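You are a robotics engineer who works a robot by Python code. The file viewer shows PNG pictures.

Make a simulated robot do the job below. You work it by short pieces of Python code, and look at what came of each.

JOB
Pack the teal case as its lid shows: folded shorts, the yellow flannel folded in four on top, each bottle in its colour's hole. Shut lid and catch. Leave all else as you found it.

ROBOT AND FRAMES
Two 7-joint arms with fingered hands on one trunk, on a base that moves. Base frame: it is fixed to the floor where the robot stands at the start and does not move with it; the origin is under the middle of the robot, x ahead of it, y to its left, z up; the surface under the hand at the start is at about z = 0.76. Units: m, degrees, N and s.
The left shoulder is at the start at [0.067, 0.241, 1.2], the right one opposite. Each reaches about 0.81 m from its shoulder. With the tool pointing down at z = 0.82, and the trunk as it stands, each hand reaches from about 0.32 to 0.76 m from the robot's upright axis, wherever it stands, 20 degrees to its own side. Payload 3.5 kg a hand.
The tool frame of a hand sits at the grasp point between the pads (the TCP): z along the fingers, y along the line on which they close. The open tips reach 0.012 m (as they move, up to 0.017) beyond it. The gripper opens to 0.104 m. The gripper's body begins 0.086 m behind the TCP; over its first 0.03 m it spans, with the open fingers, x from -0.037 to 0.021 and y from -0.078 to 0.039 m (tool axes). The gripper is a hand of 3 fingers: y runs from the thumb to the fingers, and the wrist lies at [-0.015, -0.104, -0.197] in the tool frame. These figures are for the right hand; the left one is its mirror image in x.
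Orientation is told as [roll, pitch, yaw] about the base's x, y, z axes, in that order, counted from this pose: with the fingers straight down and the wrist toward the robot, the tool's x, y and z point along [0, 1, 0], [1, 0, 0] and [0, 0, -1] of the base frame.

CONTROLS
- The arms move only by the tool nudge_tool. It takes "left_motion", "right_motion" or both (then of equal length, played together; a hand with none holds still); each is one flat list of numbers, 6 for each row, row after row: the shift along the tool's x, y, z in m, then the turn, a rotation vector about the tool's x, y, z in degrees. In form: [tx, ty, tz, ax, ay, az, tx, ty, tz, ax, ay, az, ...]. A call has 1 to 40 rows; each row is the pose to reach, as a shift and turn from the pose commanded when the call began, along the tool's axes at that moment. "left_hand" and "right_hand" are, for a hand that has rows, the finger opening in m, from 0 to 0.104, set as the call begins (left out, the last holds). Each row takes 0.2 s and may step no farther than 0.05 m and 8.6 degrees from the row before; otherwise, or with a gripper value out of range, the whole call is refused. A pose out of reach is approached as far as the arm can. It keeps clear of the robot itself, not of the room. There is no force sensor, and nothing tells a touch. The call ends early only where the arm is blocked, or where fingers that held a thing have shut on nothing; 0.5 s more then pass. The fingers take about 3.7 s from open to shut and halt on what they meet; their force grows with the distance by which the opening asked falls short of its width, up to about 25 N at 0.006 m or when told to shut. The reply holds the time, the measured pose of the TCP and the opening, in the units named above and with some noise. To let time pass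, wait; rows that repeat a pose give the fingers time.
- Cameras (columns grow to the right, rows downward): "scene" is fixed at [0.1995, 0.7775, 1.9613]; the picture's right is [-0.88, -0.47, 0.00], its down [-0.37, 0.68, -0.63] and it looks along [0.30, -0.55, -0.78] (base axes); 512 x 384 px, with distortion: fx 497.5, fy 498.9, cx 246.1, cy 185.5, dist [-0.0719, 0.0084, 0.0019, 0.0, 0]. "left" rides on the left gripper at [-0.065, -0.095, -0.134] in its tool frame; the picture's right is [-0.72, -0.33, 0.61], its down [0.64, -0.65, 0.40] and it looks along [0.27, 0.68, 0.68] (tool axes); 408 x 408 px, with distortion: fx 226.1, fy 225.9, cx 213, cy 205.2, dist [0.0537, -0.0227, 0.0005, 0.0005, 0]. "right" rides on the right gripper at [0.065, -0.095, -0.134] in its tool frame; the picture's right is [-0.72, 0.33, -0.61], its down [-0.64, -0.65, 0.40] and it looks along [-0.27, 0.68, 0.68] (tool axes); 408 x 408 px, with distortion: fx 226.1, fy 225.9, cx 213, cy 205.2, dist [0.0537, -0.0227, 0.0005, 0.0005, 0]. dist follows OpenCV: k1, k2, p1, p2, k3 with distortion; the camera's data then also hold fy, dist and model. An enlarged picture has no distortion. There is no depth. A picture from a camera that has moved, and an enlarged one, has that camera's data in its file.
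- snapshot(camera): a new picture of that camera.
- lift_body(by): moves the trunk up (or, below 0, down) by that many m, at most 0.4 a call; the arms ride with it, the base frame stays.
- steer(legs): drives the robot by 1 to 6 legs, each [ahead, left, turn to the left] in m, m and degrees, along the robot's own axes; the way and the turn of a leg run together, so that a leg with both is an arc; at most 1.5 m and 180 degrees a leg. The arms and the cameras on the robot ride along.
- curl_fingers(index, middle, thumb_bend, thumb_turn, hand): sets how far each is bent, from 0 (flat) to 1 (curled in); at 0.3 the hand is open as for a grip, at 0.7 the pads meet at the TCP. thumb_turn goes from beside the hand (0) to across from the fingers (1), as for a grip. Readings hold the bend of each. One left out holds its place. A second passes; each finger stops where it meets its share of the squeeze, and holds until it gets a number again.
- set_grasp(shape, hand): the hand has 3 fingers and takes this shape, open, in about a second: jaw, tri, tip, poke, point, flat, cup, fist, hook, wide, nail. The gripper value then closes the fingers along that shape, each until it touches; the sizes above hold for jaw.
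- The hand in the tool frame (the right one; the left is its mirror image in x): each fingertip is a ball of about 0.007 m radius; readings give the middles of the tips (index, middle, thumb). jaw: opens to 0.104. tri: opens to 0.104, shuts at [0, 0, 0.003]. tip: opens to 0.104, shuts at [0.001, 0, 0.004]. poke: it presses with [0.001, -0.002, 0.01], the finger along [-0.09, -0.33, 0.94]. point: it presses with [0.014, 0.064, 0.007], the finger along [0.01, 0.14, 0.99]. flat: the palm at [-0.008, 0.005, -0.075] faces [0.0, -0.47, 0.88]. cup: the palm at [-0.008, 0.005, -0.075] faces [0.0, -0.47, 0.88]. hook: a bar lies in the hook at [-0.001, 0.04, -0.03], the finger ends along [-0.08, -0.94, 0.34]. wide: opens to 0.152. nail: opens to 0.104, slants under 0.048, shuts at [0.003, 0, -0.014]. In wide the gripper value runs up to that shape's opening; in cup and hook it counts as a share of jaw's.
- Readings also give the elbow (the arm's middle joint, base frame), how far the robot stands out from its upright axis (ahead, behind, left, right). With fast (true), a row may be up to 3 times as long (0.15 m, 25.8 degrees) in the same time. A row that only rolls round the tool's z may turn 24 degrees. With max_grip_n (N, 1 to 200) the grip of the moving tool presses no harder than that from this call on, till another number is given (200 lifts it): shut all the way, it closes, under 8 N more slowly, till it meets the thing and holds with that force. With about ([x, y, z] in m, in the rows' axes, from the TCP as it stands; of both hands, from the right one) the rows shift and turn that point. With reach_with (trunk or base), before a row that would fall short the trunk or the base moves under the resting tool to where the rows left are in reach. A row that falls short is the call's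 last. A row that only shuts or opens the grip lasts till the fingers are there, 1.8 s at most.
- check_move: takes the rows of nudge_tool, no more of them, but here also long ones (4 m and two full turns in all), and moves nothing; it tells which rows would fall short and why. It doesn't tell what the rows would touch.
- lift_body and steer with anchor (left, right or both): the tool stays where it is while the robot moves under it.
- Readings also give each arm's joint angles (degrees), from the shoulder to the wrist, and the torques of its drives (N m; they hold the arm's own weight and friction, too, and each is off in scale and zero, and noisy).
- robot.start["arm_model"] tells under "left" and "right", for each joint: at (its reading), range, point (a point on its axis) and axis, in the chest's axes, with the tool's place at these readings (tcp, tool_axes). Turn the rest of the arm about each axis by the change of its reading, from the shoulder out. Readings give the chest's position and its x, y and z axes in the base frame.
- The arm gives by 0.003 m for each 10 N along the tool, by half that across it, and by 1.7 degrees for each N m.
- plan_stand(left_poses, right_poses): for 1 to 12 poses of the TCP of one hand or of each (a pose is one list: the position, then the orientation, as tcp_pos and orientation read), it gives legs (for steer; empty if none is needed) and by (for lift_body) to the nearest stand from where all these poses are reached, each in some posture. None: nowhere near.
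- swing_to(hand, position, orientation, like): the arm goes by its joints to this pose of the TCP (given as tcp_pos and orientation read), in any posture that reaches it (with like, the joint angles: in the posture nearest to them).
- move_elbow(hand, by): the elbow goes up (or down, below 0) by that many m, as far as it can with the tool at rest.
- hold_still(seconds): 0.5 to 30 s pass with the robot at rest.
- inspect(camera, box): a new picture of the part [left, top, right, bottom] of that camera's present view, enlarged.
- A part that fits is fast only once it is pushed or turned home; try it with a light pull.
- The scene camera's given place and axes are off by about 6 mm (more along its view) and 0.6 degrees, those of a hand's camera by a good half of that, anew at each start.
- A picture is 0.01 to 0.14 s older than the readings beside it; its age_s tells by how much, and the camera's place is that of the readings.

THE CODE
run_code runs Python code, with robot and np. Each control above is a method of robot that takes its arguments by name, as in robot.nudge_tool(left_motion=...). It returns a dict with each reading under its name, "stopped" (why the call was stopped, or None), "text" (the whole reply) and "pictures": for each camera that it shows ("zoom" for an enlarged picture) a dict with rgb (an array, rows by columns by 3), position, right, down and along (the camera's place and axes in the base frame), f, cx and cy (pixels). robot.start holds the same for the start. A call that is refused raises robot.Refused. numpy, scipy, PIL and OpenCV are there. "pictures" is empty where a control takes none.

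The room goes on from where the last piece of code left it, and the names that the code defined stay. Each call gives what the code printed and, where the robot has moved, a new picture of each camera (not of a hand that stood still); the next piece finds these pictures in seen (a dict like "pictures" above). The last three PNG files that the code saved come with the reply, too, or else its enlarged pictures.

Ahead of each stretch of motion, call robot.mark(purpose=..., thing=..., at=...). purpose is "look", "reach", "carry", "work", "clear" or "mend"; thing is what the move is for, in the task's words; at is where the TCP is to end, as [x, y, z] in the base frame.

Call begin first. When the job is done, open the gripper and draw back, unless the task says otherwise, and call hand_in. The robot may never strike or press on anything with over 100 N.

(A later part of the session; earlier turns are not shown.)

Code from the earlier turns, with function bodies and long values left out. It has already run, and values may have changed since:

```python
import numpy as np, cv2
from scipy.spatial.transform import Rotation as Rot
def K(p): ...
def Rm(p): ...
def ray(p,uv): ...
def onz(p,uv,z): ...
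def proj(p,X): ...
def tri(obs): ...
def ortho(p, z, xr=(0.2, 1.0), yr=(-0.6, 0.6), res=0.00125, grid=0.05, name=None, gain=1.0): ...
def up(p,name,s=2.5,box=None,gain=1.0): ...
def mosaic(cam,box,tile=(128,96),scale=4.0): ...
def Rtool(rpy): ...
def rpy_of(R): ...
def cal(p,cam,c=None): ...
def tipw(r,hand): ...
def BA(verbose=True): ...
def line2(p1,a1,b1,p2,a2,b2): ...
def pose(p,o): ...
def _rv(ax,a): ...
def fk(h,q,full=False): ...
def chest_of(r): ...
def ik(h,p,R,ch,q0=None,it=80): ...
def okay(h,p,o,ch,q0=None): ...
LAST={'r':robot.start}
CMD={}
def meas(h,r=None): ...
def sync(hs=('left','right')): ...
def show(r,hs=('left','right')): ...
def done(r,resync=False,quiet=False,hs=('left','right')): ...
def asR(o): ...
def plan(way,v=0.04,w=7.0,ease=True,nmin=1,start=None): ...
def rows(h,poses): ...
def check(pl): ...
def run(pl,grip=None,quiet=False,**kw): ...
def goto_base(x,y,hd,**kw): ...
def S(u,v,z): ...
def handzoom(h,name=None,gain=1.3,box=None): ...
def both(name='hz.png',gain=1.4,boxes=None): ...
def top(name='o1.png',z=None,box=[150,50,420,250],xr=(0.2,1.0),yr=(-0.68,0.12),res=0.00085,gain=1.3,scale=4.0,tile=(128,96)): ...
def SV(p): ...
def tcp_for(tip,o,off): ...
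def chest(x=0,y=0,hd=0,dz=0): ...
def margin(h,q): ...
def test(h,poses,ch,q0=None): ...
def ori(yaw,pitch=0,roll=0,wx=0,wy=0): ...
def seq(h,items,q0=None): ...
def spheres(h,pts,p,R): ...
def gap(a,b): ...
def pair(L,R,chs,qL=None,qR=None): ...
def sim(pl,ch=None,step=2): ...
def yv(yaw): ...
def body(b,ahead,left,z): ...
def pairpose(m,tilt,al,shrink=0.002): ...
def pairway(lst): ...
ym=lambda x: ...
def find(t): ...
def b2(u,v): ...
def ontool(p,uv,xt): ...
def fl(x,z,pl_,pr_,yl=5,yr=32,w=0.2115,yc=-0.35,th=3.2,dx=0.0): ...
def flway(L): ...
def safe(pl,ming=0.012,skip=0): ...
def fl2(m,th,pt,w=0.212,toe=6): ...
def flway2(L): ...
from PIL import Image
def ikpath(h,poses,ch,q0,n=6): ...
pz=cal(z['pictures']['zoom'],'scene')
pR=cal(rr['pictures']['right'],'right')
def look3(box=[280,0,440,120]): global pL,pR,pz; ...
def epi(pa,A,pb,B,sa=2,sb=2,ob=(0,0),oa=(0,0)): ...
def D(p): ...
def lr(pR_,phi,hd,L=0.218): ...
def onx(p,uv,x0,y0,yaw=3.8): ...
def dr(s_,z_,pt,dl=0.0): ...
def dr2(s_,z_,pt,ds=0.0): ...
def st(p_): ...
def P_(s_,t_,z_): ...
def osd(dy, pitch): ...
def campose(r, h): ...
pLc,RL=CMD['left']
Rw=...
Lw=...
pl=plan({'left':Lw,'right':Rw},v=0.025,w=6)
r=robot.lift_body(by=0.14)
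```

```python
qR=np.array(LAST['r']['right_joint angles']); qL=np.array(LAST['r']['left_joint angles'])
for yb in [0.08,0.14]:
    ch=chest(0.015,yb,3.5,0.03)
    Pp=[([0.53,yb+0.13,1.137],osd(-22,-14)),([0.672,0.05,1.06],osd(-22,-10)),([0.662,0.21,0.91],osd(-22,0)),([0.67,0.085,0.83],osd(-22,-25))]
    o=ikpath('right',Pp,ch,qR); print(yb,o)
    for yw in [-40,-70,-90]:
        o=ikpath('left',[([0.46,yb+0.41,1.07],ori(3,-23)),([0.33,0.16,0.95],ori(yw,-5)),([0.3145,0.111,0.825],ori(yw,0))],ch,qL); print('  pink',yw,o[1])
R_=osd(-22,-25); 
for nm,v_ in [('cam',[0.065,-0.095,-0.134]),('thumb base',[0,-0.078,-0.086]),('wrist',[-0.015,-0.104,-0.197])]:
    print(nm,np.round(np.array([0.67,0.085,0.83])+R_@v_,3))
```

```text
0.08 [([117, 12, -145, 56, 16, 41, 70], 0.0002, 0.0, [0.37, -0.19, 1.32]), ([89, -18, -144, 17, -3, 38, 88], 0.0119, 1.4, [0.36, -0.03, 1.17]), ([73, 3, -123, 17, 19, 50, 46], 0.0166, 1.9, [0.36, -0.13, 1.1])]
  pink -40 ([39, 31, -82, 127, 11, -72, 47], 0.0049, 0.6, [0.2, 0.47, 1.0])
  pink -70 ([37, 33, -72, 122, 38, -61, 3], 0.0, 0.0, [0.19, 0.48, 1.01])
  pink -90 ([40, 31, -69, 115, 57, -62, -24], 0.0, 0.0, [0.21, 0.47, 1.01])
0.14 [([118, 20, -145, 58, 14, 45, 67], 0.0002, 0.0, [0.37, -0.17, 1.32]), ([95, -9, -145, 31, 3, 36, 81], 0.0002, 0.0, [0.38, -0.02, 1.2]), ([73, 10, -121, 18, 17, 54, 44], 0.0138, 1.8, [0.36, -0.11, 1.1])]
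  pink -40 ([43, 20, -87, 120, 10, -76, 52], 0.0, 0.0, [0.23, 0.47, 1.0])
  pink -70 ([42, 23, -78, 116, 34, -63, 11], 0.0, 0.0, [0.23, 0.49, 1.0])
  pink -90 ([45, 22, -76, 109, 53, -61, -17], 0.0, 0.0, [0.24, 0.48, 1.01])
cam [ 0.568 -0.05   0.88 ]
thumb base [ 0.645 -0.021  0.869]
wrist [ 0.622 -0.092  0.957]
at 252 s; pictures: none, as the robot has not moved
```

```python
robot.mark(purpose='carry',thing='yellow flannel',at=[0.672,0.06,1.065])
r=goto_base(0.015,0.14,3.5)
b=LAST['r']['robot x, y, heading']; print(b)
pLc,RL=CMD['left']
pl=plan({'right':[(np.array([0.672,0.055,1.137]),osd(-22,-12))]},v=0.035,w=6)
if not r['stopped'] and safe(pl):
    r=run(pl)
```

```text
t 256.4 stopped None base [0.0115, 0.1441, 3.7] chest [0.0514, 0.1467, 1.2317]
  left [0.4699, 0.5596, 1.0711] [-0.3, -23.5, 3.5] gap 0.0401 bend [0.55, 0.55, 0.55, 1.0] 
     tips [[-0.005, 0.0273, 0.0044], [0.0107, 0.0273, 0.0037], [-0.0006, -0.0284, 0.003]] 
     q [42.0, 95.5, -42.7, 129.9, 36.5, -40.1, 65.1] tq [7.93, 10.78, 3.91, 0.09, -0.4, 0.2, -0.03] elb [0.048, 0.69, 1.249]
  right [0.5347, 0.275, 1.1376] [-21.7, -13.8, 94.5] gap 0.0 bend [0.7, 0.71, 0.7, 1.0] 
     tips [[0.007, 0.0018, 0.004], [-0.0108, 0.0019, 0.0042], [0.0007, -0.0109, 0.0046]] 
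     q [137.2, 3.4, -136.4, 87.2, 24.6, 16.3, 80.8] tq [17.5, 3.1, 5.55, -3.55, 0.15, -0.28, 0.11] elb [0.328, -0.075, 1.412]
[0.0115, 0.1441, 3.7]
min gap 0.249 at 0 elbow z min {'left': np.float64(1.249), 'right': np.float64(1.35)}
9 rows: every row is in reach
right fingertips at the last pose, as now bent (base frame): [[0.666, 0.058, 1.131], [0.683, 0.057, 1.138], [0.674, 0.045, 1.131]]
t 258.7 stopped None base [0.0115, 0.1444, 3.7] chest [0.0512, 0.1469, 1.2321]
  right [0.6713, 0.0547, 1.1366] [-22.1, -11.9, 93.8] gap 0.0 bend [0.7, 0.71, 0.7, 1.0] 
     tips [[0.007, 0.0018, 0.004], [-0.0108, 0.0019, 0.0042], [0.0007, -0.0109, 0.0046]] 
     q [118.9, 26.2, -125.5, 56.5, -10.8, 51.0, 85.1] tq [21.85, 0.42, 6.76, -2.31, 0.42, -0.4, 0.09] elb [0.359, -0.187, 1.323]
   err right [-0.7 -0.3 -0.4]
at 259 s; pictures: scene, right, left
```

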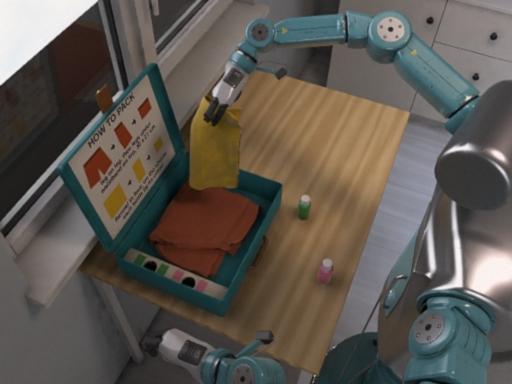

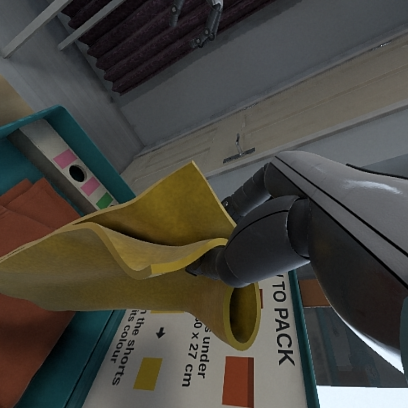

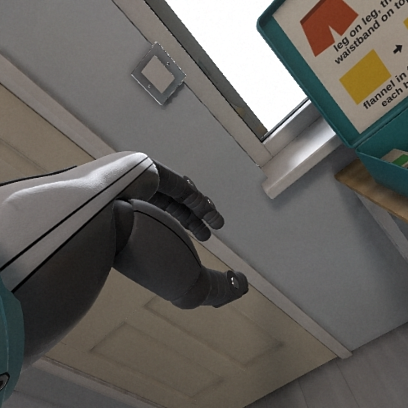

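```python
look3([110,90,310,240])
```

```text
at 260 s; pictures: h.png, s.png
```

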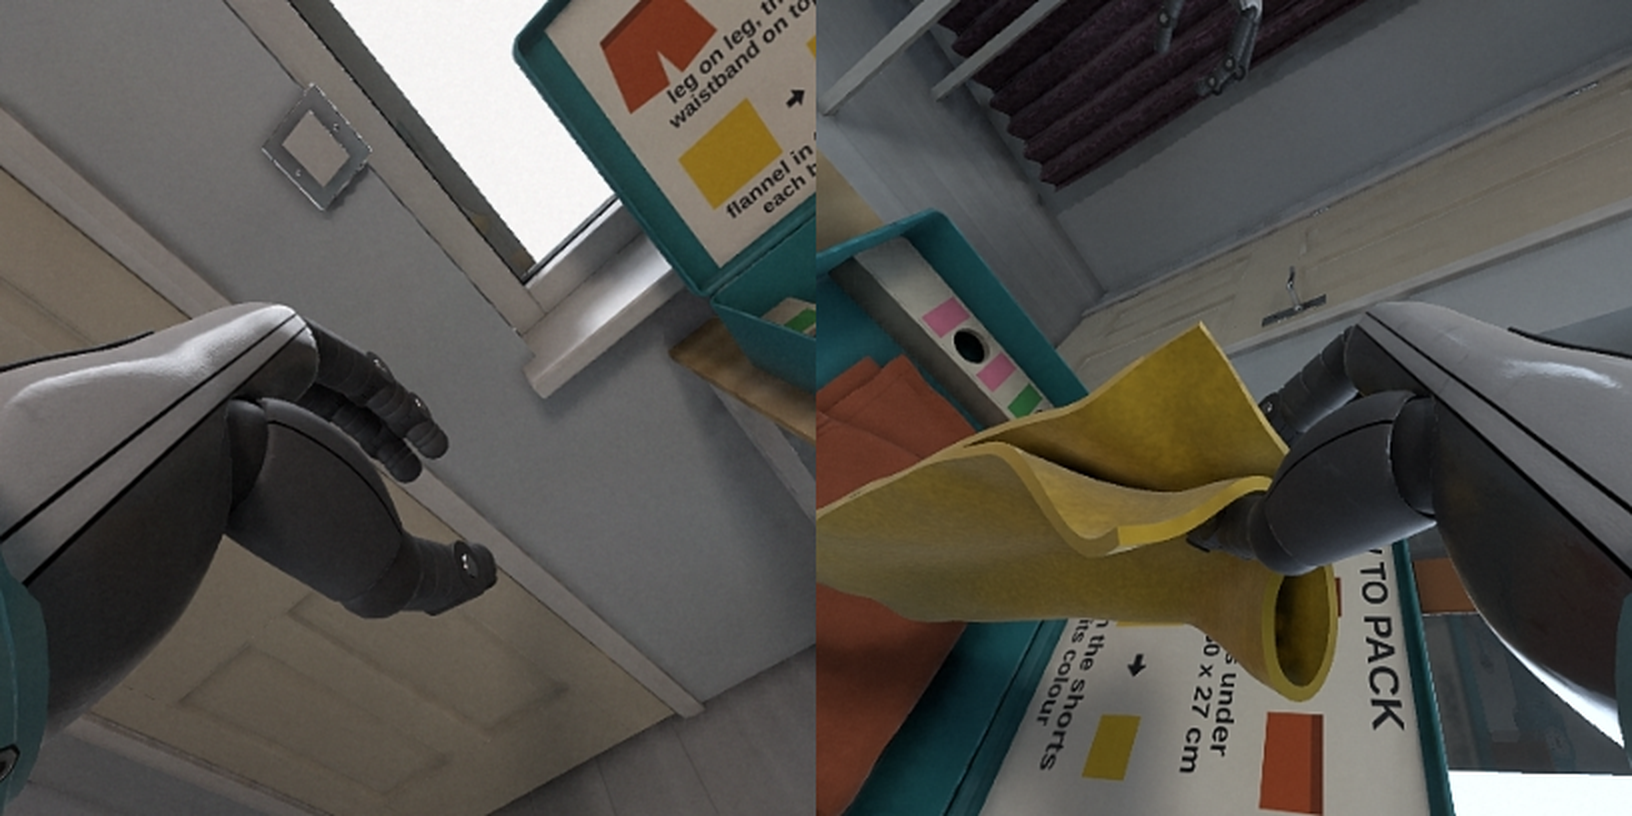

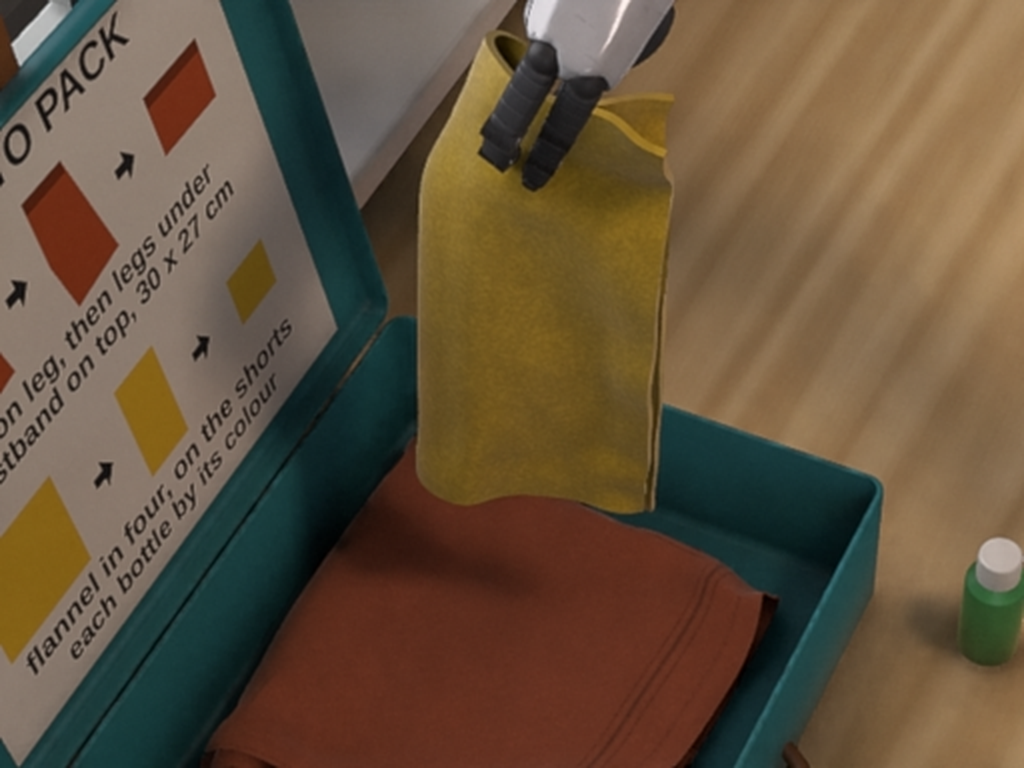

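```python
for uv in [(420,475),(470,503),(560,498),(650,512)]:
    print(np.round(onz(pz,(uv[0]/2,uv[1]/2),0.895),3))
robot.mark(purpose='work',thing='yellow flannel',at=[0.661,0.228,0.905])
r=robot.lift_body(by=-0.075); done(r,resync=True)
uC=np.array([np.cos(np.radians(3.6)),np.sin(np.radians(3.6)),0]); vC=np.array([-uC[1],uC[0],0])
C00=np.array([0.672,0.055,0])
def PC(y_,z_,x_=0.0): return C00+vC*(y_-0.055)+uC*x_+[0,0,z_]
Rw=[(PC(0.068,1.04),osd(-22,-9)),(PC(0.10,1.02),osd(-22,-5)),(PC(0.134,0.997),osd(-22,0)),(PC(0.18,0.953),osd(-22,3)),(PC(0.228,0.905),osd(-22,3))]
pl=plan({'right':Rw},v=0.02,w=6)
if not r['stopped'] and safe(pl):
    r=run(pl)
    look3([130,130,310,265])
```

```text
[0.736 0.085 0.895]
[0.702 0.089 0.895]
[0.661 0.063 0.895]
[0.614 0.048 0.895]
t 261.6 stopped None base [0.0114, 0.1444, 3.7] chest [0.0728, 0.1483, 1.1568]
  left [0.4685, 0.5602, 0.9971] [-0.4, -23.4, 3.6] gap 0.0401 bend [0.55, 0.55, 0.55, 1.0] 
     tips [[-0.005, 0.0273, 0.0044], [0.0107, 0.0273, 0.0037], [-0.0006, -0.0284, 0.003]] 
     q [40.1, 102.9, -40.8, 134.1, 31.8, -36.2, 74.0] tq [5.96, 11.3, 3.47, -0.61, -0.45, 0.12, -0.01] elb [0.052, 0.687, 1.207]
  right [0.6707, 0.0549, 1.0635] [-22.2, -11.9, 93.7] gap 0.0 bend [0.7, 0.71, 0.7, 1.0] 
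     tips [[0.007, 0.0018, 0.004], [-0.0108, 0.0019, 0.0042], [0.0007, -0.0109, 0.0046]] 
     q [116.7, 34.5, -106.9, 66.7, -34.6, 50.0, 99.4] tq [19.93, 0.05, 8.39, -1.48, 0.32, -0.54, 0.05] elb [0.373, -0.222, 1.222]
min gap 0.305 at 13 elbow z min {'left': np.float64(1.207), 'right': np.float64(1.174)}
14 rows: every row is in reach
right fingertips at the last pose, as now bent (base frame): [[0.656, 0.229, 0.897], [0.673, 0.231, 0.904], [0.664, 0.217, 0.901]]
t 264.9 stopped None base [0.0115, 0.1444, 3.7] chest [0.0739, 0.1483, 1.1566]
  right [0.6619, 0.2279, 0.9037] [-22.0, 2.6, 93.7] gap 0.0 bend [0.7, 0.71, 0.7, 1.0] 
     tips [[0.007, 0.0018, 0.004], [-0.0108, 0.0019, 0.0042], [0.0007, -0.0109, 0.0046]] 
     q [106.1, 1.4, -119.4, 51.3, -45.7, 35.0, 113.7] tq [22.2, 0.8, 6.68, -2.22, 0.1, -0.59, 0.07] elb [0.409, -0.053, 1.172]
   err right [ 0.8  0.2 -1.3]
at 265 s; pictures: scene, right, left, h.png, s.png
```

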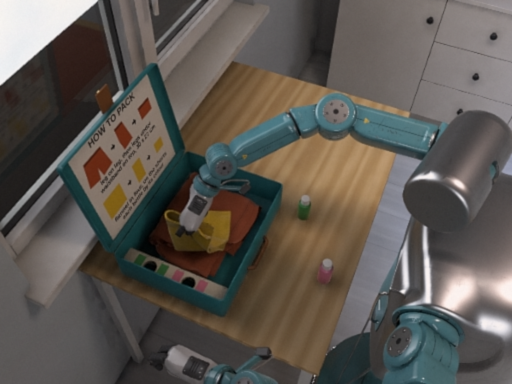

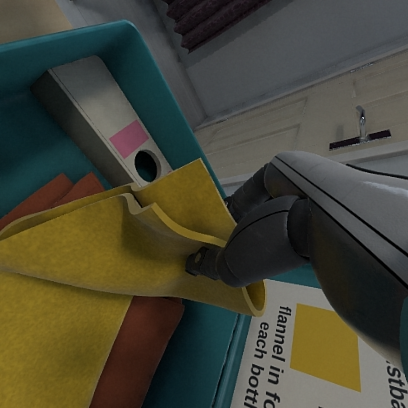

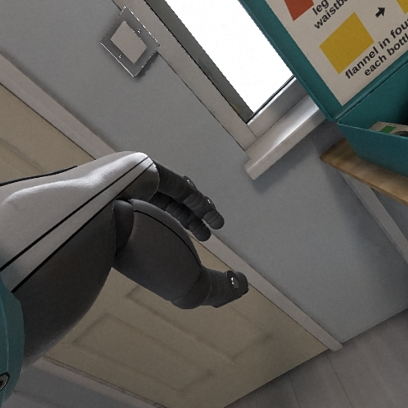

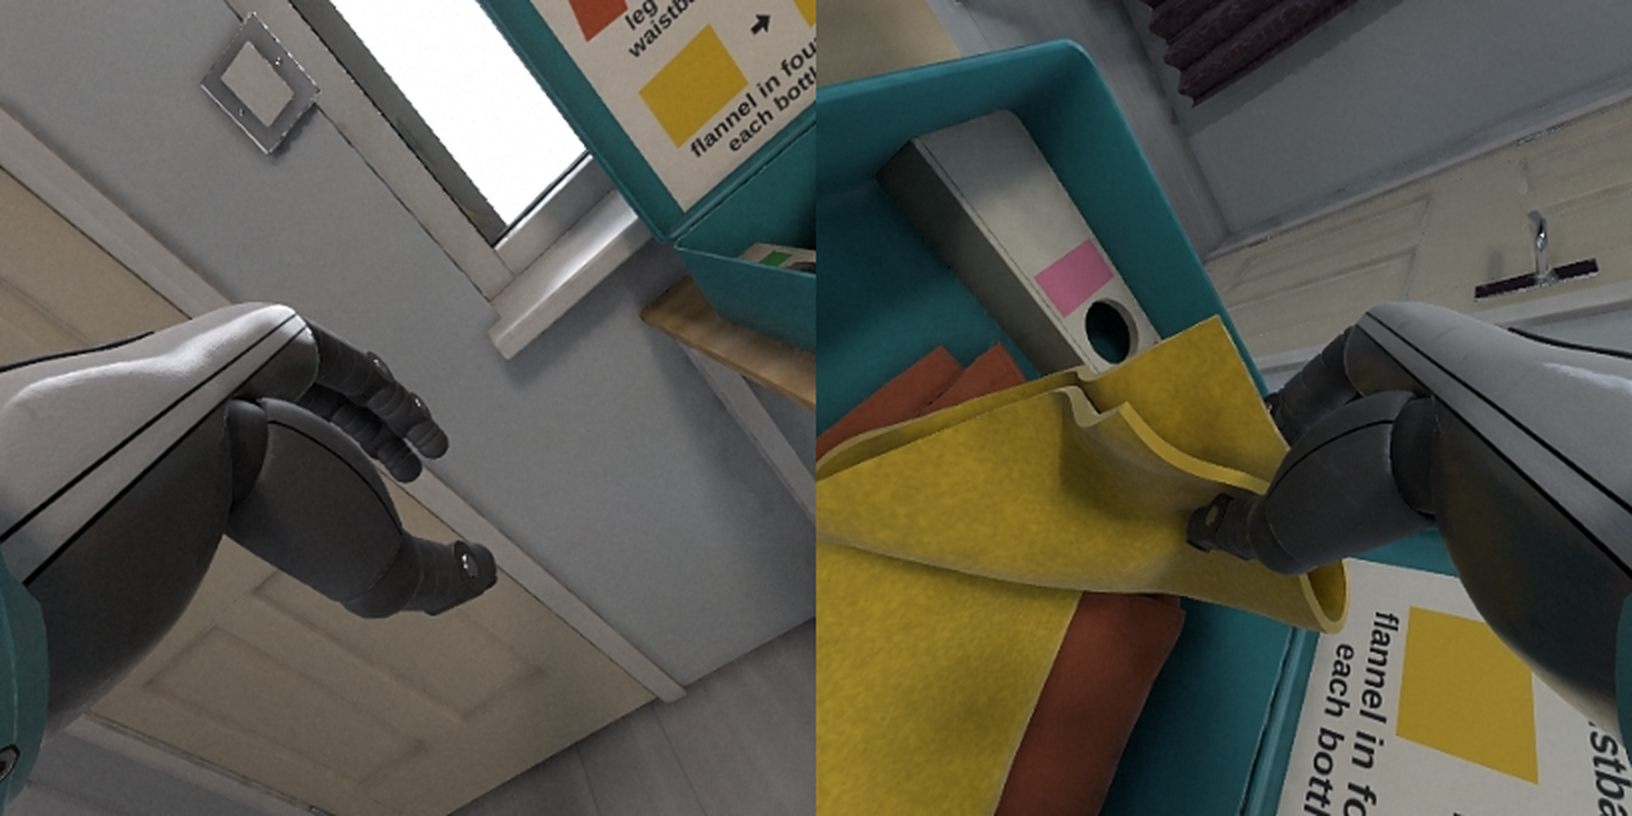

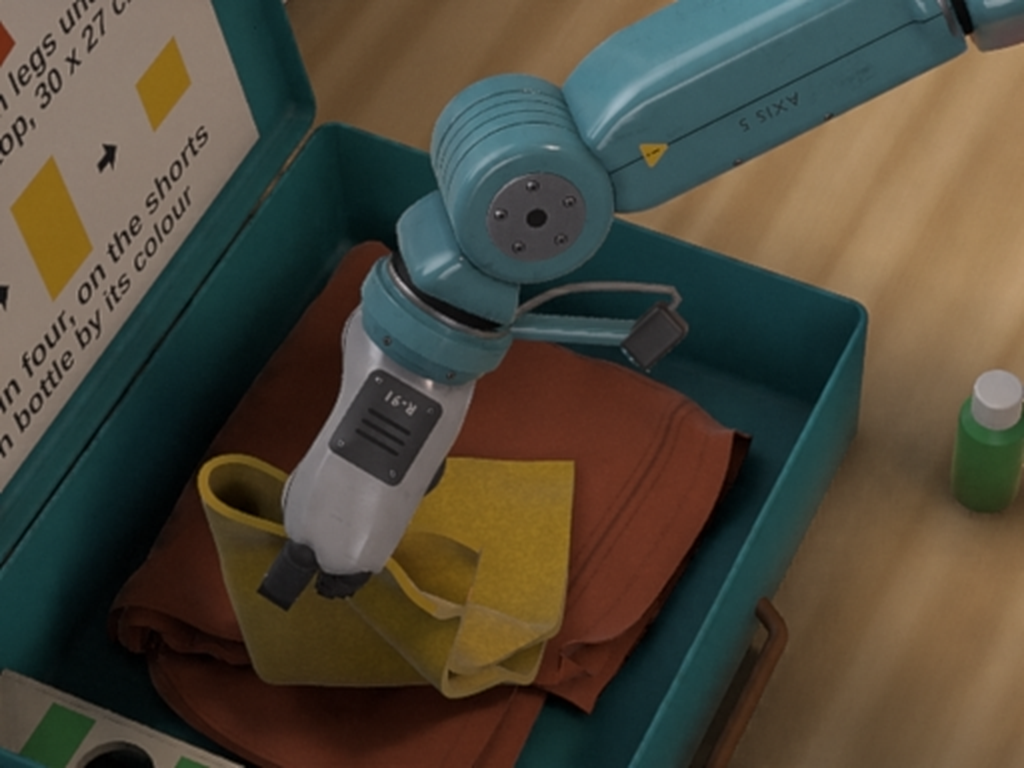

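```python
for nm,uv,zz in [('corner',(574,461),0.802),('end edge',(447,457),0.805),('side',(570,560),0.802),('side',(560,625),0.803),('fold R',(530,683),0.80),('fold L',(265,683),0.805)]:
    print(nm,np.round(onz(pz,(uv[0]/2,uv[1]/2),zz),3))
for nm,uv in [('tube side',(1078,595)),('tube side',(1040,690)),('tube side',(998,812))]:
    print(nm,[np.round(onz(pR,((uv[0]-816)/2,uv[1]/2),zz),3) for zz in (0.80,0.815)])
print('top corner D',tri([(pz,(462/2,612/2)),(pR,((1218-816)/2,315/2))]))
print('top corner A',tri([(pz,(478/2,553/2)),(pR,((1127-816)/2,402/2))]))
print('top tube',tri([(pz,(205/2,468/2)),(pR,((1335-816)/2,628/2))]))
z2=robot.inspect(camera='scene',box=[160,195,240,255])
Image.fromarray(np.clip(z2['pictures']['zoom']['rgb']*1.6,0,255).astype(np.uint8)).resize((1024,768),Image.LANCZOS).save('s.png')
```

```text
corner [0.628 0.061 0.802]
end edge [0.684 0.09  0.805]
side [0.6   0.114 0.802]
side [0.586 0.15  0.803]
fold R [0.583 0.183 0.8  ]
fold L [0.693 0.245 0.805]
tube side [array([0.706, 0.204, 0.8  ]), array([0.696, 0.199, 0.815])]
tube side [array([0.72 , 0.165, 0.8  ]), array([0.709, 0.163, 0.815])]
tube side [array([0.738, 0.125, 0.8  ]), array([0.725, 0.126, 0.815])]
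top corner D (array([0.5882, 0.2334, 0.9344]), array([0.0055, 0.0055]))
top corner A (array([0.5962, 0.1994, 0.9243]), array([0.0006, 0.0006]))
top tube (array([0.7256, 0.22  , 0.9291]), array([0.0006, 0.0006]))
at 265 s; pictures: s.png
```

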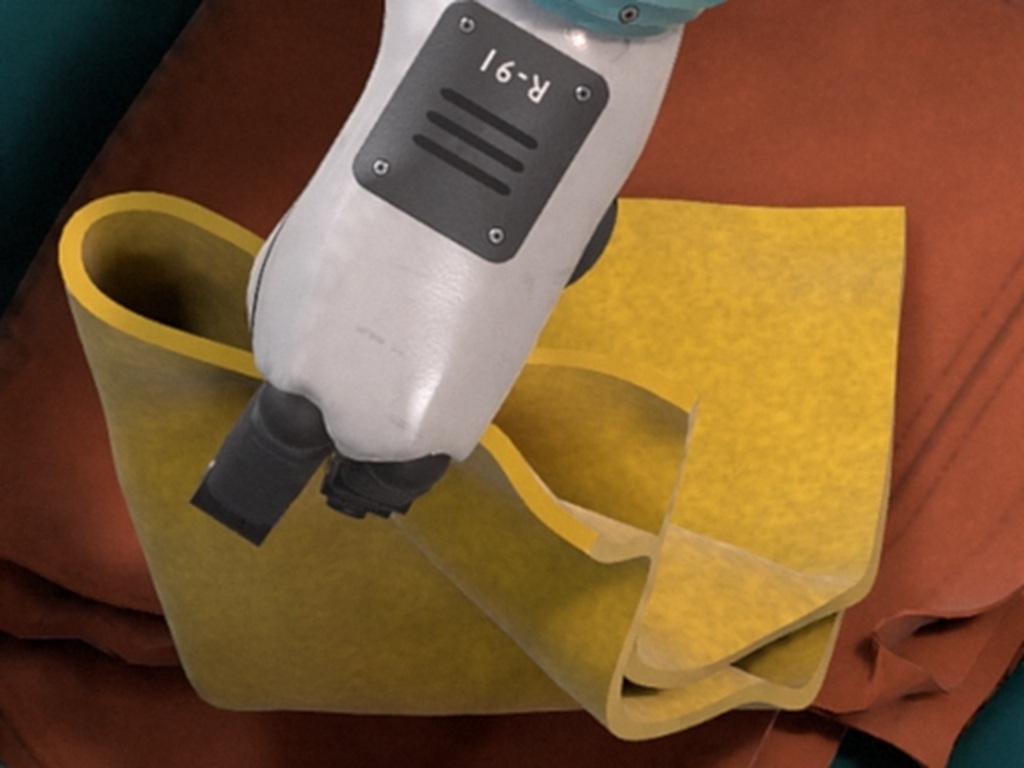

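```python
def Rz_(a): return Rot.from_euler('z',a,degrees=True).as_matrix()
Rw=[(np.array([0.642,0.204,0.903]),Rz_(13)@osd(-22,-2)),(np.array([0.646,0.173,0.885]),Rz_(21)@osd(-22,-9)),(np.array([0.658,0.144,0.856]),Rz_(21)@osd(-22,-15)),(np.array([0.668,0.122,0.834]),Rz_(21)@osd(-22,-19))]
pl=plan({'right':Rw},v=0.016,w=5)
if safe(pl):
    robot.mark(purpose='work',thing='yellow flannel',at=[0.668,0.122,0.834])
    r=run(pl)
    look3([145,170,265,260])
```

```text
min gap 0.308 at 0 elbow z min {'left': np.float64(1.208), 'right': np.float64(1.065)}
12 rows: right hand would fall short: row 10, 11, 12 (row 10: the arm is stretched; short by 0.012 m and 1.0 degrees; the last pose is in reach with the trunk moved by -0.1 m; with reach_with the robot looks for a place from which the rows are in reach)
right fingertips at the last pose, as now bent (base frame): [[0.662, 0.124, 0.827], [0.678, 0.129, 0.834], [0.673, 0.115, 0.826]]
NOT RUN [0.308 0.315 0.326 0.342 0.359 0.376 0.391 0.405 0.419 0.433 0.443 0.449]
at 265 s; pictures: scene
```

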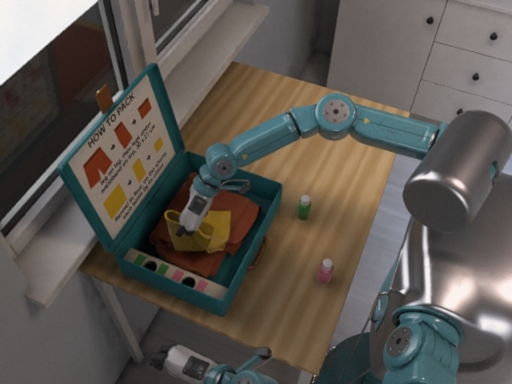

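```python
def fold2(yw,pt,dy):
    return [(np.array([0.642,0.204,0.903]),Rz_(yw*0.6)@osd(-22,-1)),(np.array([0.646,0.173,0.885]),Rz_(yw)@osd((dy-22)/2,pt*0.4)),(np.array([0.658,0.144,0.856]),Rz_(yw)@osd(dy,pt*0.8)),(np.array([0.668,0.122,0.834]),Rz_(yw)@osd(dy,pt))]
for a_ in [(21,-10,-22),(17,-12,-24),(15,-15,-24),(18,-14,-26)]:
    print(a_); check(plan({'right':fold2(*a_)},v=0.016,w=5))
```

```text
(21, -10, -22)
12 rows: right hand would fall short: row 12 (row 12: the arm is stretched; short by 0.005 m and 0.0 degrees; the last pose is in reach with the trunk moved by -0.1 m; with reach_with the robot looks for a place from which the rows are in reach)
right fingertips at the last pose, as now bent (base frame): [[0.662, 0.123, 0.827], [0.678, 0.129, 0.833], [0.674, 0.114, 0.827]]
(17, -12, -24)
11 rows: every row is in reach
right fingertips at the last pose, as now bent (base frame): [[0.663, 0.124, 0.827], [0.678, 0.128, 0.834], [0.673, 0.114, 0.827]]
(15, -15, -24)
11 rows: every row is in reach
right fingertips at the last pose, as now bent (base frame): [[0.662, 0.124, 0.827], [0.679, 0.128, 0.834], [0.673, 0.114, 0.826]]
(18, -14, -26)
11 rows: every row is in reach
right fingertips at the last pose, as now bent (base frame): [[0.663, 0.124, 0.827], [0.678, 0.128, 0.834], [0.673, 0.114, 0.827]]
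at 265 s; pictures: scene
```

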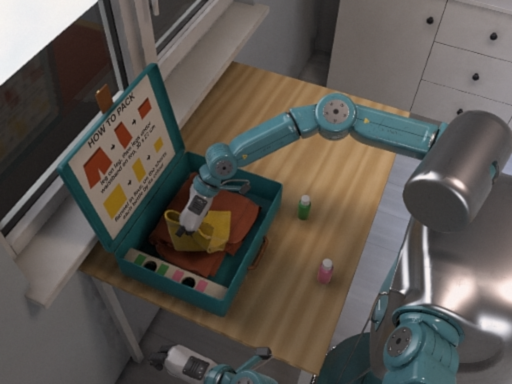

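```python
pl=plan({'right':fold2(17.5,-12,-23.5)},v=0.016,w=5)
if safe(pl):
    robot.mark(purpose='work',thing='yellow flannel',at=[0.668,0.122,0.834])
    r=run(pl)
    look3([145,170,265,260])
```

```text
min gap 0.309 at 0 elbow z min {'left': np.float64(1.208), 'right': np.float64(1.075)}
11 rows: every row is in reach
right fingertips at the last pose, as now bent (base frame): [[0.662, 0.124, 0.827], [0.678, 0.128, 0.834], [0.673, 0.114, 0.827]]
t 267.7 stopped None base [0.0115, 0.1444, 3.7] chest [0.0739, 0.1482, 1.1567]
  right [0.6677, 0.1218, 0.8329] [-23.3, -12.0, 111.5] gap 0.0 bend [0.7, 0.71, 0.7, 1.0] 
     tips [[0.007, 0.0018, 0.004], [-0.0108, 0.0019, 0.0042], [0.0007, -0.0109, 0.0046]] 
     q [84.9, 11.7, -94.8, 28.9, -33.1, 61.8, 60.9] tq [22.0, 0.3, 5.08, -0.31, 0.56, -0.01, 0.11] elb [0.401, -0.105, 1.073]
   err right [-0.3 -0.2 -1.1]
at 268 s; pictures: scene, right, h.png, s.png
```

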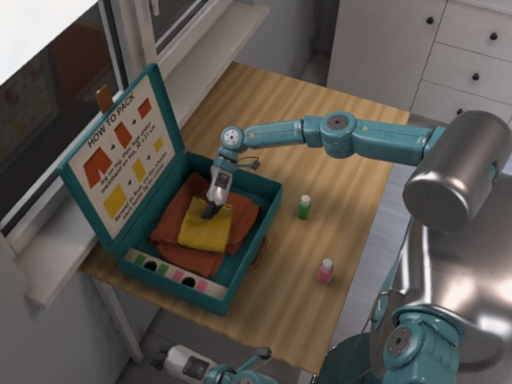

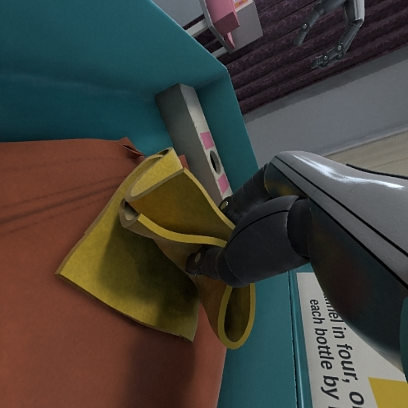

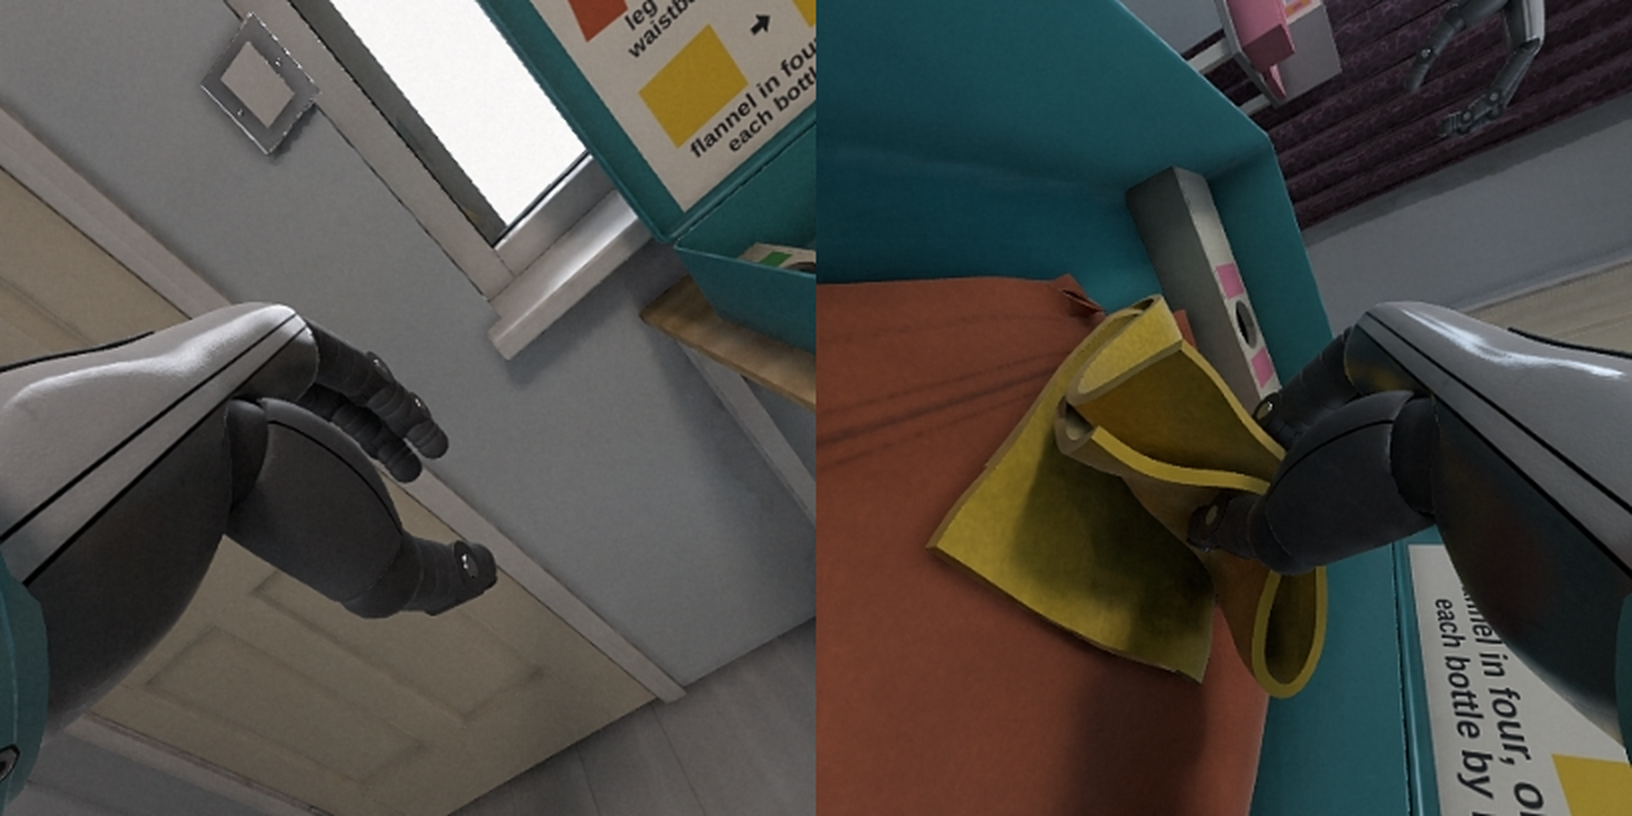

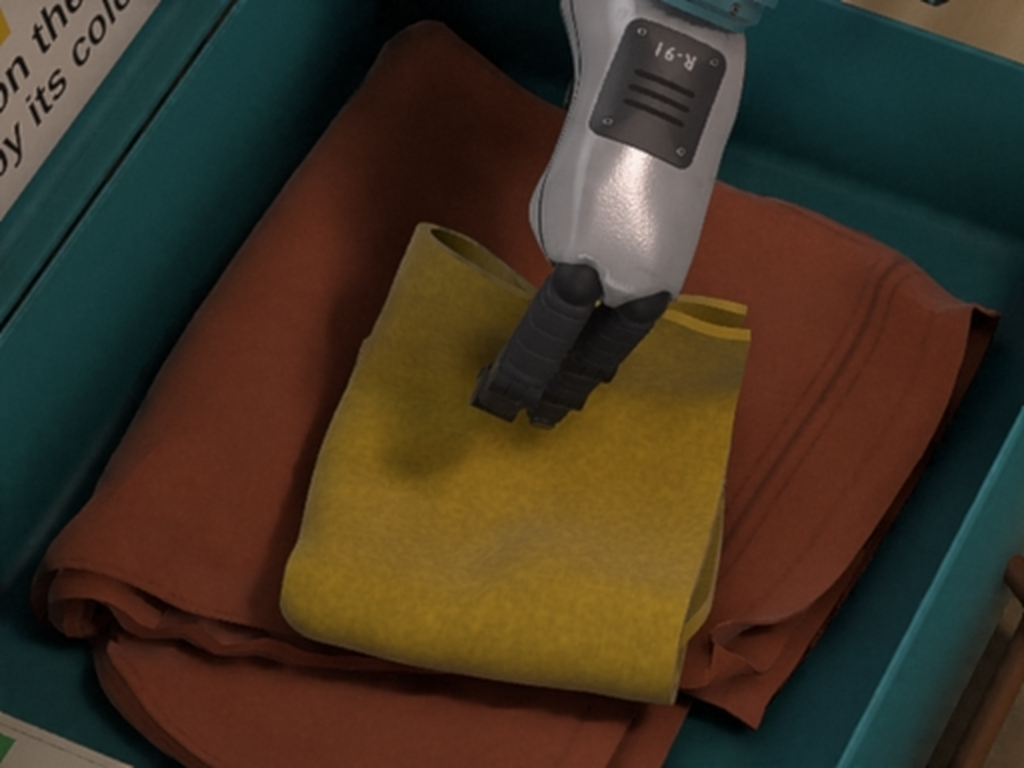

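```python
for nm,uv in [('E1',(930,545)),('E2',(1203,683))]:
    print(nm,[np.round(onz(pR,((uv[0]-816)/2,uv[1]/2),zz),3) for zz in (0.785,0.795,0.80)])
for nm,uv,zz in [('fold L',(290,625),0.805),('fold R',(675,700),0.805)]:
    print(nm,np.round(onz(pz,(uv[0]/2,uv[1]/2),zz),3))
print('top corner D',tri([(pz,(748/2,333/2)),(pR,((1182-816)/2,345/2))]))
print('top corner A',tri([(pz,(746/2,310/2)),(pR,((1095-816)/2,430/2))]))
print('top tube',tri([(pz,(422/2,226/2)),(pR,((1282-816)/2,693/2))]))
print('fold R',tri([(pz,(678/2,695/2)),(pR,((1160-816)/2,297/2))]))
print(tipw(LAST['r'],'right'))
```

```text
E1 [array([0.634, 0.053, 0.785]), array([0.631, 0.047, 0.795]), array([0.63 , 0.044, 0.8  ])]
E2 [array([0.758, 0.129, 0.785]), array([0.745, 0.117, 0.795]), array([0.739, 0.111, 0.8  ])]
fold L [0.699 0.224 0.805]
fold R [0.576 0.19  0.805]
top corner D (array([0.6069, 0.0862, 0.8573]), array([0.0005, 0.0005]))
top corner A (array([0.619 , 0.0658, 0.8373]), array([0.0002, 0.0002]))
top tube (array([0.7269, 0.0915, 0.844 ]), array([0.0011, 0.0011]))
fold R (array([0.5801, 0.1881, 0.8056]), array([0.0036, 0.0036]))
[[0.6621 0.1229 0.827 ]
 [0.6778 0.1277 0.8337]
 [0.6724 0.1132 0.8262]]
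at 268 s; pictures: none, as the robot has not moved
```

```python
qR=np.array(LAST['r']['right_joint angles']); b=LAST['r']['robot x, y, heading']
def relay(yw,dy,pt):
    return [(np.array([0.660,0.145,0.862]),Rz_(20)@osd(-20,-8)),(np.array([0.645,0.195,0.895]),Rz_(yw)@osd(dy-3,0)),(np.array([0.654,0.178,0.880]),Rz_(yw)@osd(dy,pt*0.4)),(np.array([0.665,0.153,0.853]),Rz_(yw)@osd(dy,pt*0.8)),(np.array([0.674,0.133,0.832]),Rz_(yw)@osd(dy,pt))]
for dz in [-0.045,-0.10,-0.13,-0.16]:
    ch=chest(b[0],b[1],b[2],dz)
    for a_ in [(26,-10,-12),(30,-12,-12),(26,-14,-12)]:
        o=ikpath('right',[CMD['right']]+relay(*a_),ch,qR); print(dz,a_,[(x[1],x[2]) for x in o],o[-1][0],o[-1][3])
```

```text
-0.045 (26, -10, -12) [(0.0002, 0.0), (0.0064, 1.3), (0.021, 3.0), (0.0313, 4.5), (0.0402, 5.8)] [86, -2, -92, 5, -40, 82, 60] [0.4, -0.03, 1.08]
-0.045 (30, -12, -12) [(0.0002, 0.0), (0.0071, 1.4), (0.0223, 3.2), (0.0332, 4.8), (0.0424, 6.1)] [86, -2, -94, 5, -38, 83, 57] [0.4, -0.03, 1.08]
-0.045 (26, -14, -12) [(0.0002, 0.0), (0.0002, 0.0), (0.0128, 1.9), (0.0234, 3.4), (0.0326, 4.6)] [86, -2, -91, 5, -39, 80, 57] [0.4, -0.03, 1.08]
-0.1 (26, -10, -12) [(0.0001, 0.0), (0.0002, 0.0), (0.0049, 1.0), (0.0141, 2.1), (0.0215, 3.1)] [94, -2, -99, 6, -33, 87, 64] [0.42, -0.03, 1.05]
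-0.1 (30, -12, -12) [(0.0001, 0.0), (0.0002, 0.0), (0.006, 1.2), (0.0161, 2.3), (0.0238, 3.5)] [95, 4, -97, 17, -35, 83, 64] [0.42, -0.06, 1.05]
-0.1 (26, -14, -12) [(0.0001, 0.0), (0.0001, 0.0), (0.0002, 0.0), (0.0048, 1.0), (0.0137, 2.0)] [95, 4, -97, 18, -34, 80, 65] [0.42, -0.06, 1.05]
-0.13 (26, -10, -12) [(0.0002, 0.0), (0.0001, 0.0), (0.0002, 0.0), (0.005, 1.0), (0.0129, 1.9)] [100, 4, -98, 17, -33, 85, 70] [0.44, -0.06, 1.04]
-0.13 (30, -12, -12) [(0.0002, 0.0), (0.0001, 0.0), (0.0002, 0.0), (0.0067, 1.4), (0.0151, 2.2)] [99, 4, -98, 17, -34, 86, 66] [0.44, -0.06, 1.04]
-0.13 (26, -14, -12) [(0.0002, 0.0), (0.0, 0.0), (0.0001, 0.0), (0.0002, 0.0), (0.0037, 0.8)] [99, 1, -97, 11, -33, 86, 66] [0.43, -0.05, 1.03]
-0.16 (26, -10, -12) [(0.0001, 0.0), (0.0001, 0.0), (0.0001, 0.0), (0.0002, 0.0), (0.004, 0.8)] [104, 1, -98, 11, -33, 90, 71] [0.45, -0.04, 1.02]
-0.16 (30, -12, -12) [(0.0001, 0.0), (0.0001, 0.0), (0.0002, 0.0), (0.0007, 0.1), (0.0059, 1.2)] [103, 1, -97, 11, -33, 92, 67] [0.45, -0.04, 1.02]
-0.16 (26, -14, -12) [(0.0001, 0.0), (0.0, 0.0), (0.0002, 0.0), (0.0002, 0.0), (0.0002, 0.0)] [104, 9, -97, 28, -33, 81, 73] [0.45, -0.09, 1.02]
at 268 s; pictures: none, as the robot has not moved
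```

```python
def relay(yw,dy,pt):
    return [(np.array([0.660,0.145,0.862]),Rz_(19)@osd(-20,-8)),(np.array([0.647,0.193,0.895]),Rz_(yw)@osd(dy-2,0)),(np.array([0.656,0.177,0.880]),Rz_(yw)@osd(dy,pt*0.4)),(np.array([0.668,0.153,0.853]),Rz_(yw)@osd(dy,pt*0.8)),(np.array([0.678,0.134,0.832]),Rz_(yw)@osd(dy,pt))]
qL=np.array(LAST['r']['left_joint angles'])
for hd in [12,16,20]:
    ch=chest(b[0]+0.005,b[1],hd,-0.045)
    for a_ in [(24,-11,-12),(24,-11,-20)]:
        o=ikpath('right',[CMD['right']]+relay(*a_),ch,qR); print(hd,a_,[(x[1],x[2]) for x in o],o[-1][0],o[-1][3])
    for yw in [-40,-70]:
        o=ikpath('left',[([0.40,0.6,1.0],ori(15,-23)),([0.33,0.16,0.95],ori(yw,-5)),([0.3145,0.111,0.825],ori(yw,0)),([0.5,0.25,0.97],ori(-10,0)),([0.612,0.3125,0.85],ori(3,0))],ch,qL); print('  pink',yw,[(x[1],x[2]) for x in o],o[1][0])
    for yw in [20,50]:
        o=ikpath('right',[CMD['right'],([0.5,0,0.95],ori(yw+20,0)),([0.447,-0.051,0.825],ori(yw,0)),([0.55,0.1,0.97],ori(yw,0)),([0.727,0.32,0.85],ori(yw,0))],ch,qR); print('  green',yw,[(x[1],x[2]) for x in o],o[1][0])
```

```text
12 (24, -11, -12) [(0.0002, 0.0), (0.0001, 0.0), (0.0001, 0.0), (0.002, 0.4), (0.0129, 1.8)] [86, 13, -98, 17, -32, 78, 63] [0.44, -0.05, 1.08]
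12 (24, -11, -20) [(0.0002, 0.0), (0.0001, 0.0), (0.0002, 0.0), (0.0074, 1.5), (0.0216, 3.1)] [84, 15, -94, 17, -28, 81, 61] [0.44, -0.06, 1.07]
  pink -40 [(0.0412, 7.4), (0.0, 0.0), (0.0, 0.0), (0.0, 0.0)] [65, 8, -95, 126, 23, -85, 61]
  pink -70 [(0.0268, 5.1), (0.0, 0.0), (0.0, 0.0), (0.0, 0.0)] [59, 13, -83, 122, 42, -71, 18]
  green 20 [(0.0357, 15.7), (0.0476, 20.6), (0.0002, 0.0), (0.1914, 17.5)] [-42, 141, -2, 141, -7, -48, 139]
  green 50 [(0.0002, 0.0), (0.0201, 7.3), (0.0038, 0.8), (0.025, 2.9)] [124, 89, -145, 126, -97, 26, 170]
16 (24, -11, -12) [(0.0002, 0.0), (0.0, 0.0), (0.0002, 0.0), (0.0001, 0.0), (0.0021, 0.4)] [85, 15, -98, 11, -31, 82, 61] [0.45, -0.03, 1.08]
16 (24, -11, -20) [(0.0002, 0.0), (0.0, 0.0), (0.0001, 0.0), (0.0002, 0.0), (0.012, 1.7)] [83, 20, -94, 17, -27, 82, 60] [0.45, -0.06, 1.07]
  pink -40 [(0.0308, 5.3), (0.0, 0.0), (0.0, 0.0), (0.0001, 0.0)] [62, 5, -93, 123, 24, -84, 55]
  pink -70 [(0.0171, 3.1), (0.0, 0.0), (0.0001, 0.0), (0.0001, 0.0)] [59, 9, -83, 118, 44, -71, 14]
  green 20 [(0.0396, 16.6), (0.0109, 5.0), (0.0041, 0.6), (0.1623, 15.7)] [-39, 134, -8, 142, -8, -47, 136]
  green 50 [(0.0002, 0.0), (0.0195, 5.6), (0.0273, 12.2), (0.0192, 9.2)] [128, 104, -145, 131, -104, 35, 170]
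20 (24, -11, -12) [(0.0002, 0.0), (0.0, 0.0), (0.0002, 0.0), (0.0, 0.0), (0.0001, 0.0)] [86, 30, -98, 34, -31, 73, 66] [0.47, -0.08, 1.09]
20 (24, -11, -20) [(0.0002, 0.0), (0.0, 0.0), (0.0, 0.0), (0.0001, 0.0), (0.0021, 0.4)] [82, 22, -94, 11, -26, 87, 58] [0.46, -0.04, 1.06]
  pink -40 [(0.0198, 3.3), (0.0, 0.0), (0.0, 0.0), (0.0001, 0.0)] [58, 2, -90, 120, 24, -84, 49]
  pink -70 [(0.0067, 1.2), (0.0, 0.0), (0.0001, 0.0), (0.0001, 0.0)] [58, 6, -83, 115, 45, -71, 10]
  green 20 [(0.0182, 4.3), (0.0123, 2.9), (0.0348, 13.4), (0.0374, 19.6)] [-4, 2, 31, 142, -154, 97, 164]
  green 50 [(0.0001, 0.0), (0.0147, 3.0), (0.0304, 13.3), (0.0238, 11.0)] [134, 119, -145, 135, -111, 47, 170]
at 268 s; pictures: none, as the robot has not moved
```

```python
def relay(yw,dy,pt):
    return [(np.array([0.659,0.147,0.861]),Rz_(18)@osd(-22,-8)),(np.array([0.648,0.190,0.890]),Rz_(21)@osd(-18,0)),(np.array([0.654,0.181,0.878]),Rz_(21)@osd(-18,-1)),(np.array([0.665,0.158,0.853]),Rz_((21+yw)/2)@osd((dy-18)/2,pt*0.6)),(np.array([0.673,0.138,0.832]),Rz_(yw)@osd(dy,pt))]
okp=None
for a_ in [(19,-20,-5),(17.5,-21,-5),(17.5,-22.5,-6),(16,-23,-7)]:
    pl=plan({'right':relay(*a_)},v=0.018,w=5)
    print(a_)
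    if safe(pl): okp=pl; break
if okp:
    robot.mark(purpose='mend',thing='yellow flannel',at=[0.673,0.138,0.832])
    r=run(okp)
    look3([145,170,265,260])
```

```text
(19, -20, -5)
min gap 0.351 at 5 elbow z min {'left': np.float64(1.208), 'right': np.float64(1.08)}
12 rows: right hand would fall short: row 11, 12 (row 11: the arm is stretched; short by 0.012 m and 1.0 degrees; the last pose is in reach with the trunk moved by -0.1 m; with reach_with the robot looks for a place from which the rows are in reach)
right fingertips at the last pose, as now bent (base frame): [[0.667, 0.139, 0.825], [0.683, 0.145, 0.831], [0.678, 0.129, 0.826]]
NOT RUN [0.435 0.42  0.404 0.387 0.369 0.351 0.362 0.377 0.393 0.409 0.42  0.425]
(17.5, -21, -5)
min gap 0.351 at 5 elbow z min {'left': np.float64(1.208), 'right': np.float64(1.08)}
12 rows: every row is in reach
right fingertips at the last pose, as now bent (base frame): [[0.667, 0.139, 0.825], [0.683, 0.144, 0.831], [0.678, 0.129, 0.826]]
t 270.9 stopped None base [0.0115, 0.1444, 3.7] chest [0.0739, 0.1481, 1.1567]
  right [0.6731, 0.1384, 0.8306] [-20.9, -5.0, 111.4] gap 0.0 bend [0.7, 0.71, 0.7, 1.0] 
     tips [[0.007, 0.0018, 0.004], [-0.0108, 0.0019, 0.0042], [0.0007, -0.0109, 0.0046]] 
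     q [86.8, 2.6, -98.3, 17.9, -37.1, 64.4, 63.9] tq [23.43, 0.53, 3.7, -0.53, 0.47, -0.01, 0.13] elb [0.401, -0.057, 1.081]
   err right [ 0.1  0.4 -1.4]
at 271 s; pictures: scene, right, h.png, s.png
```

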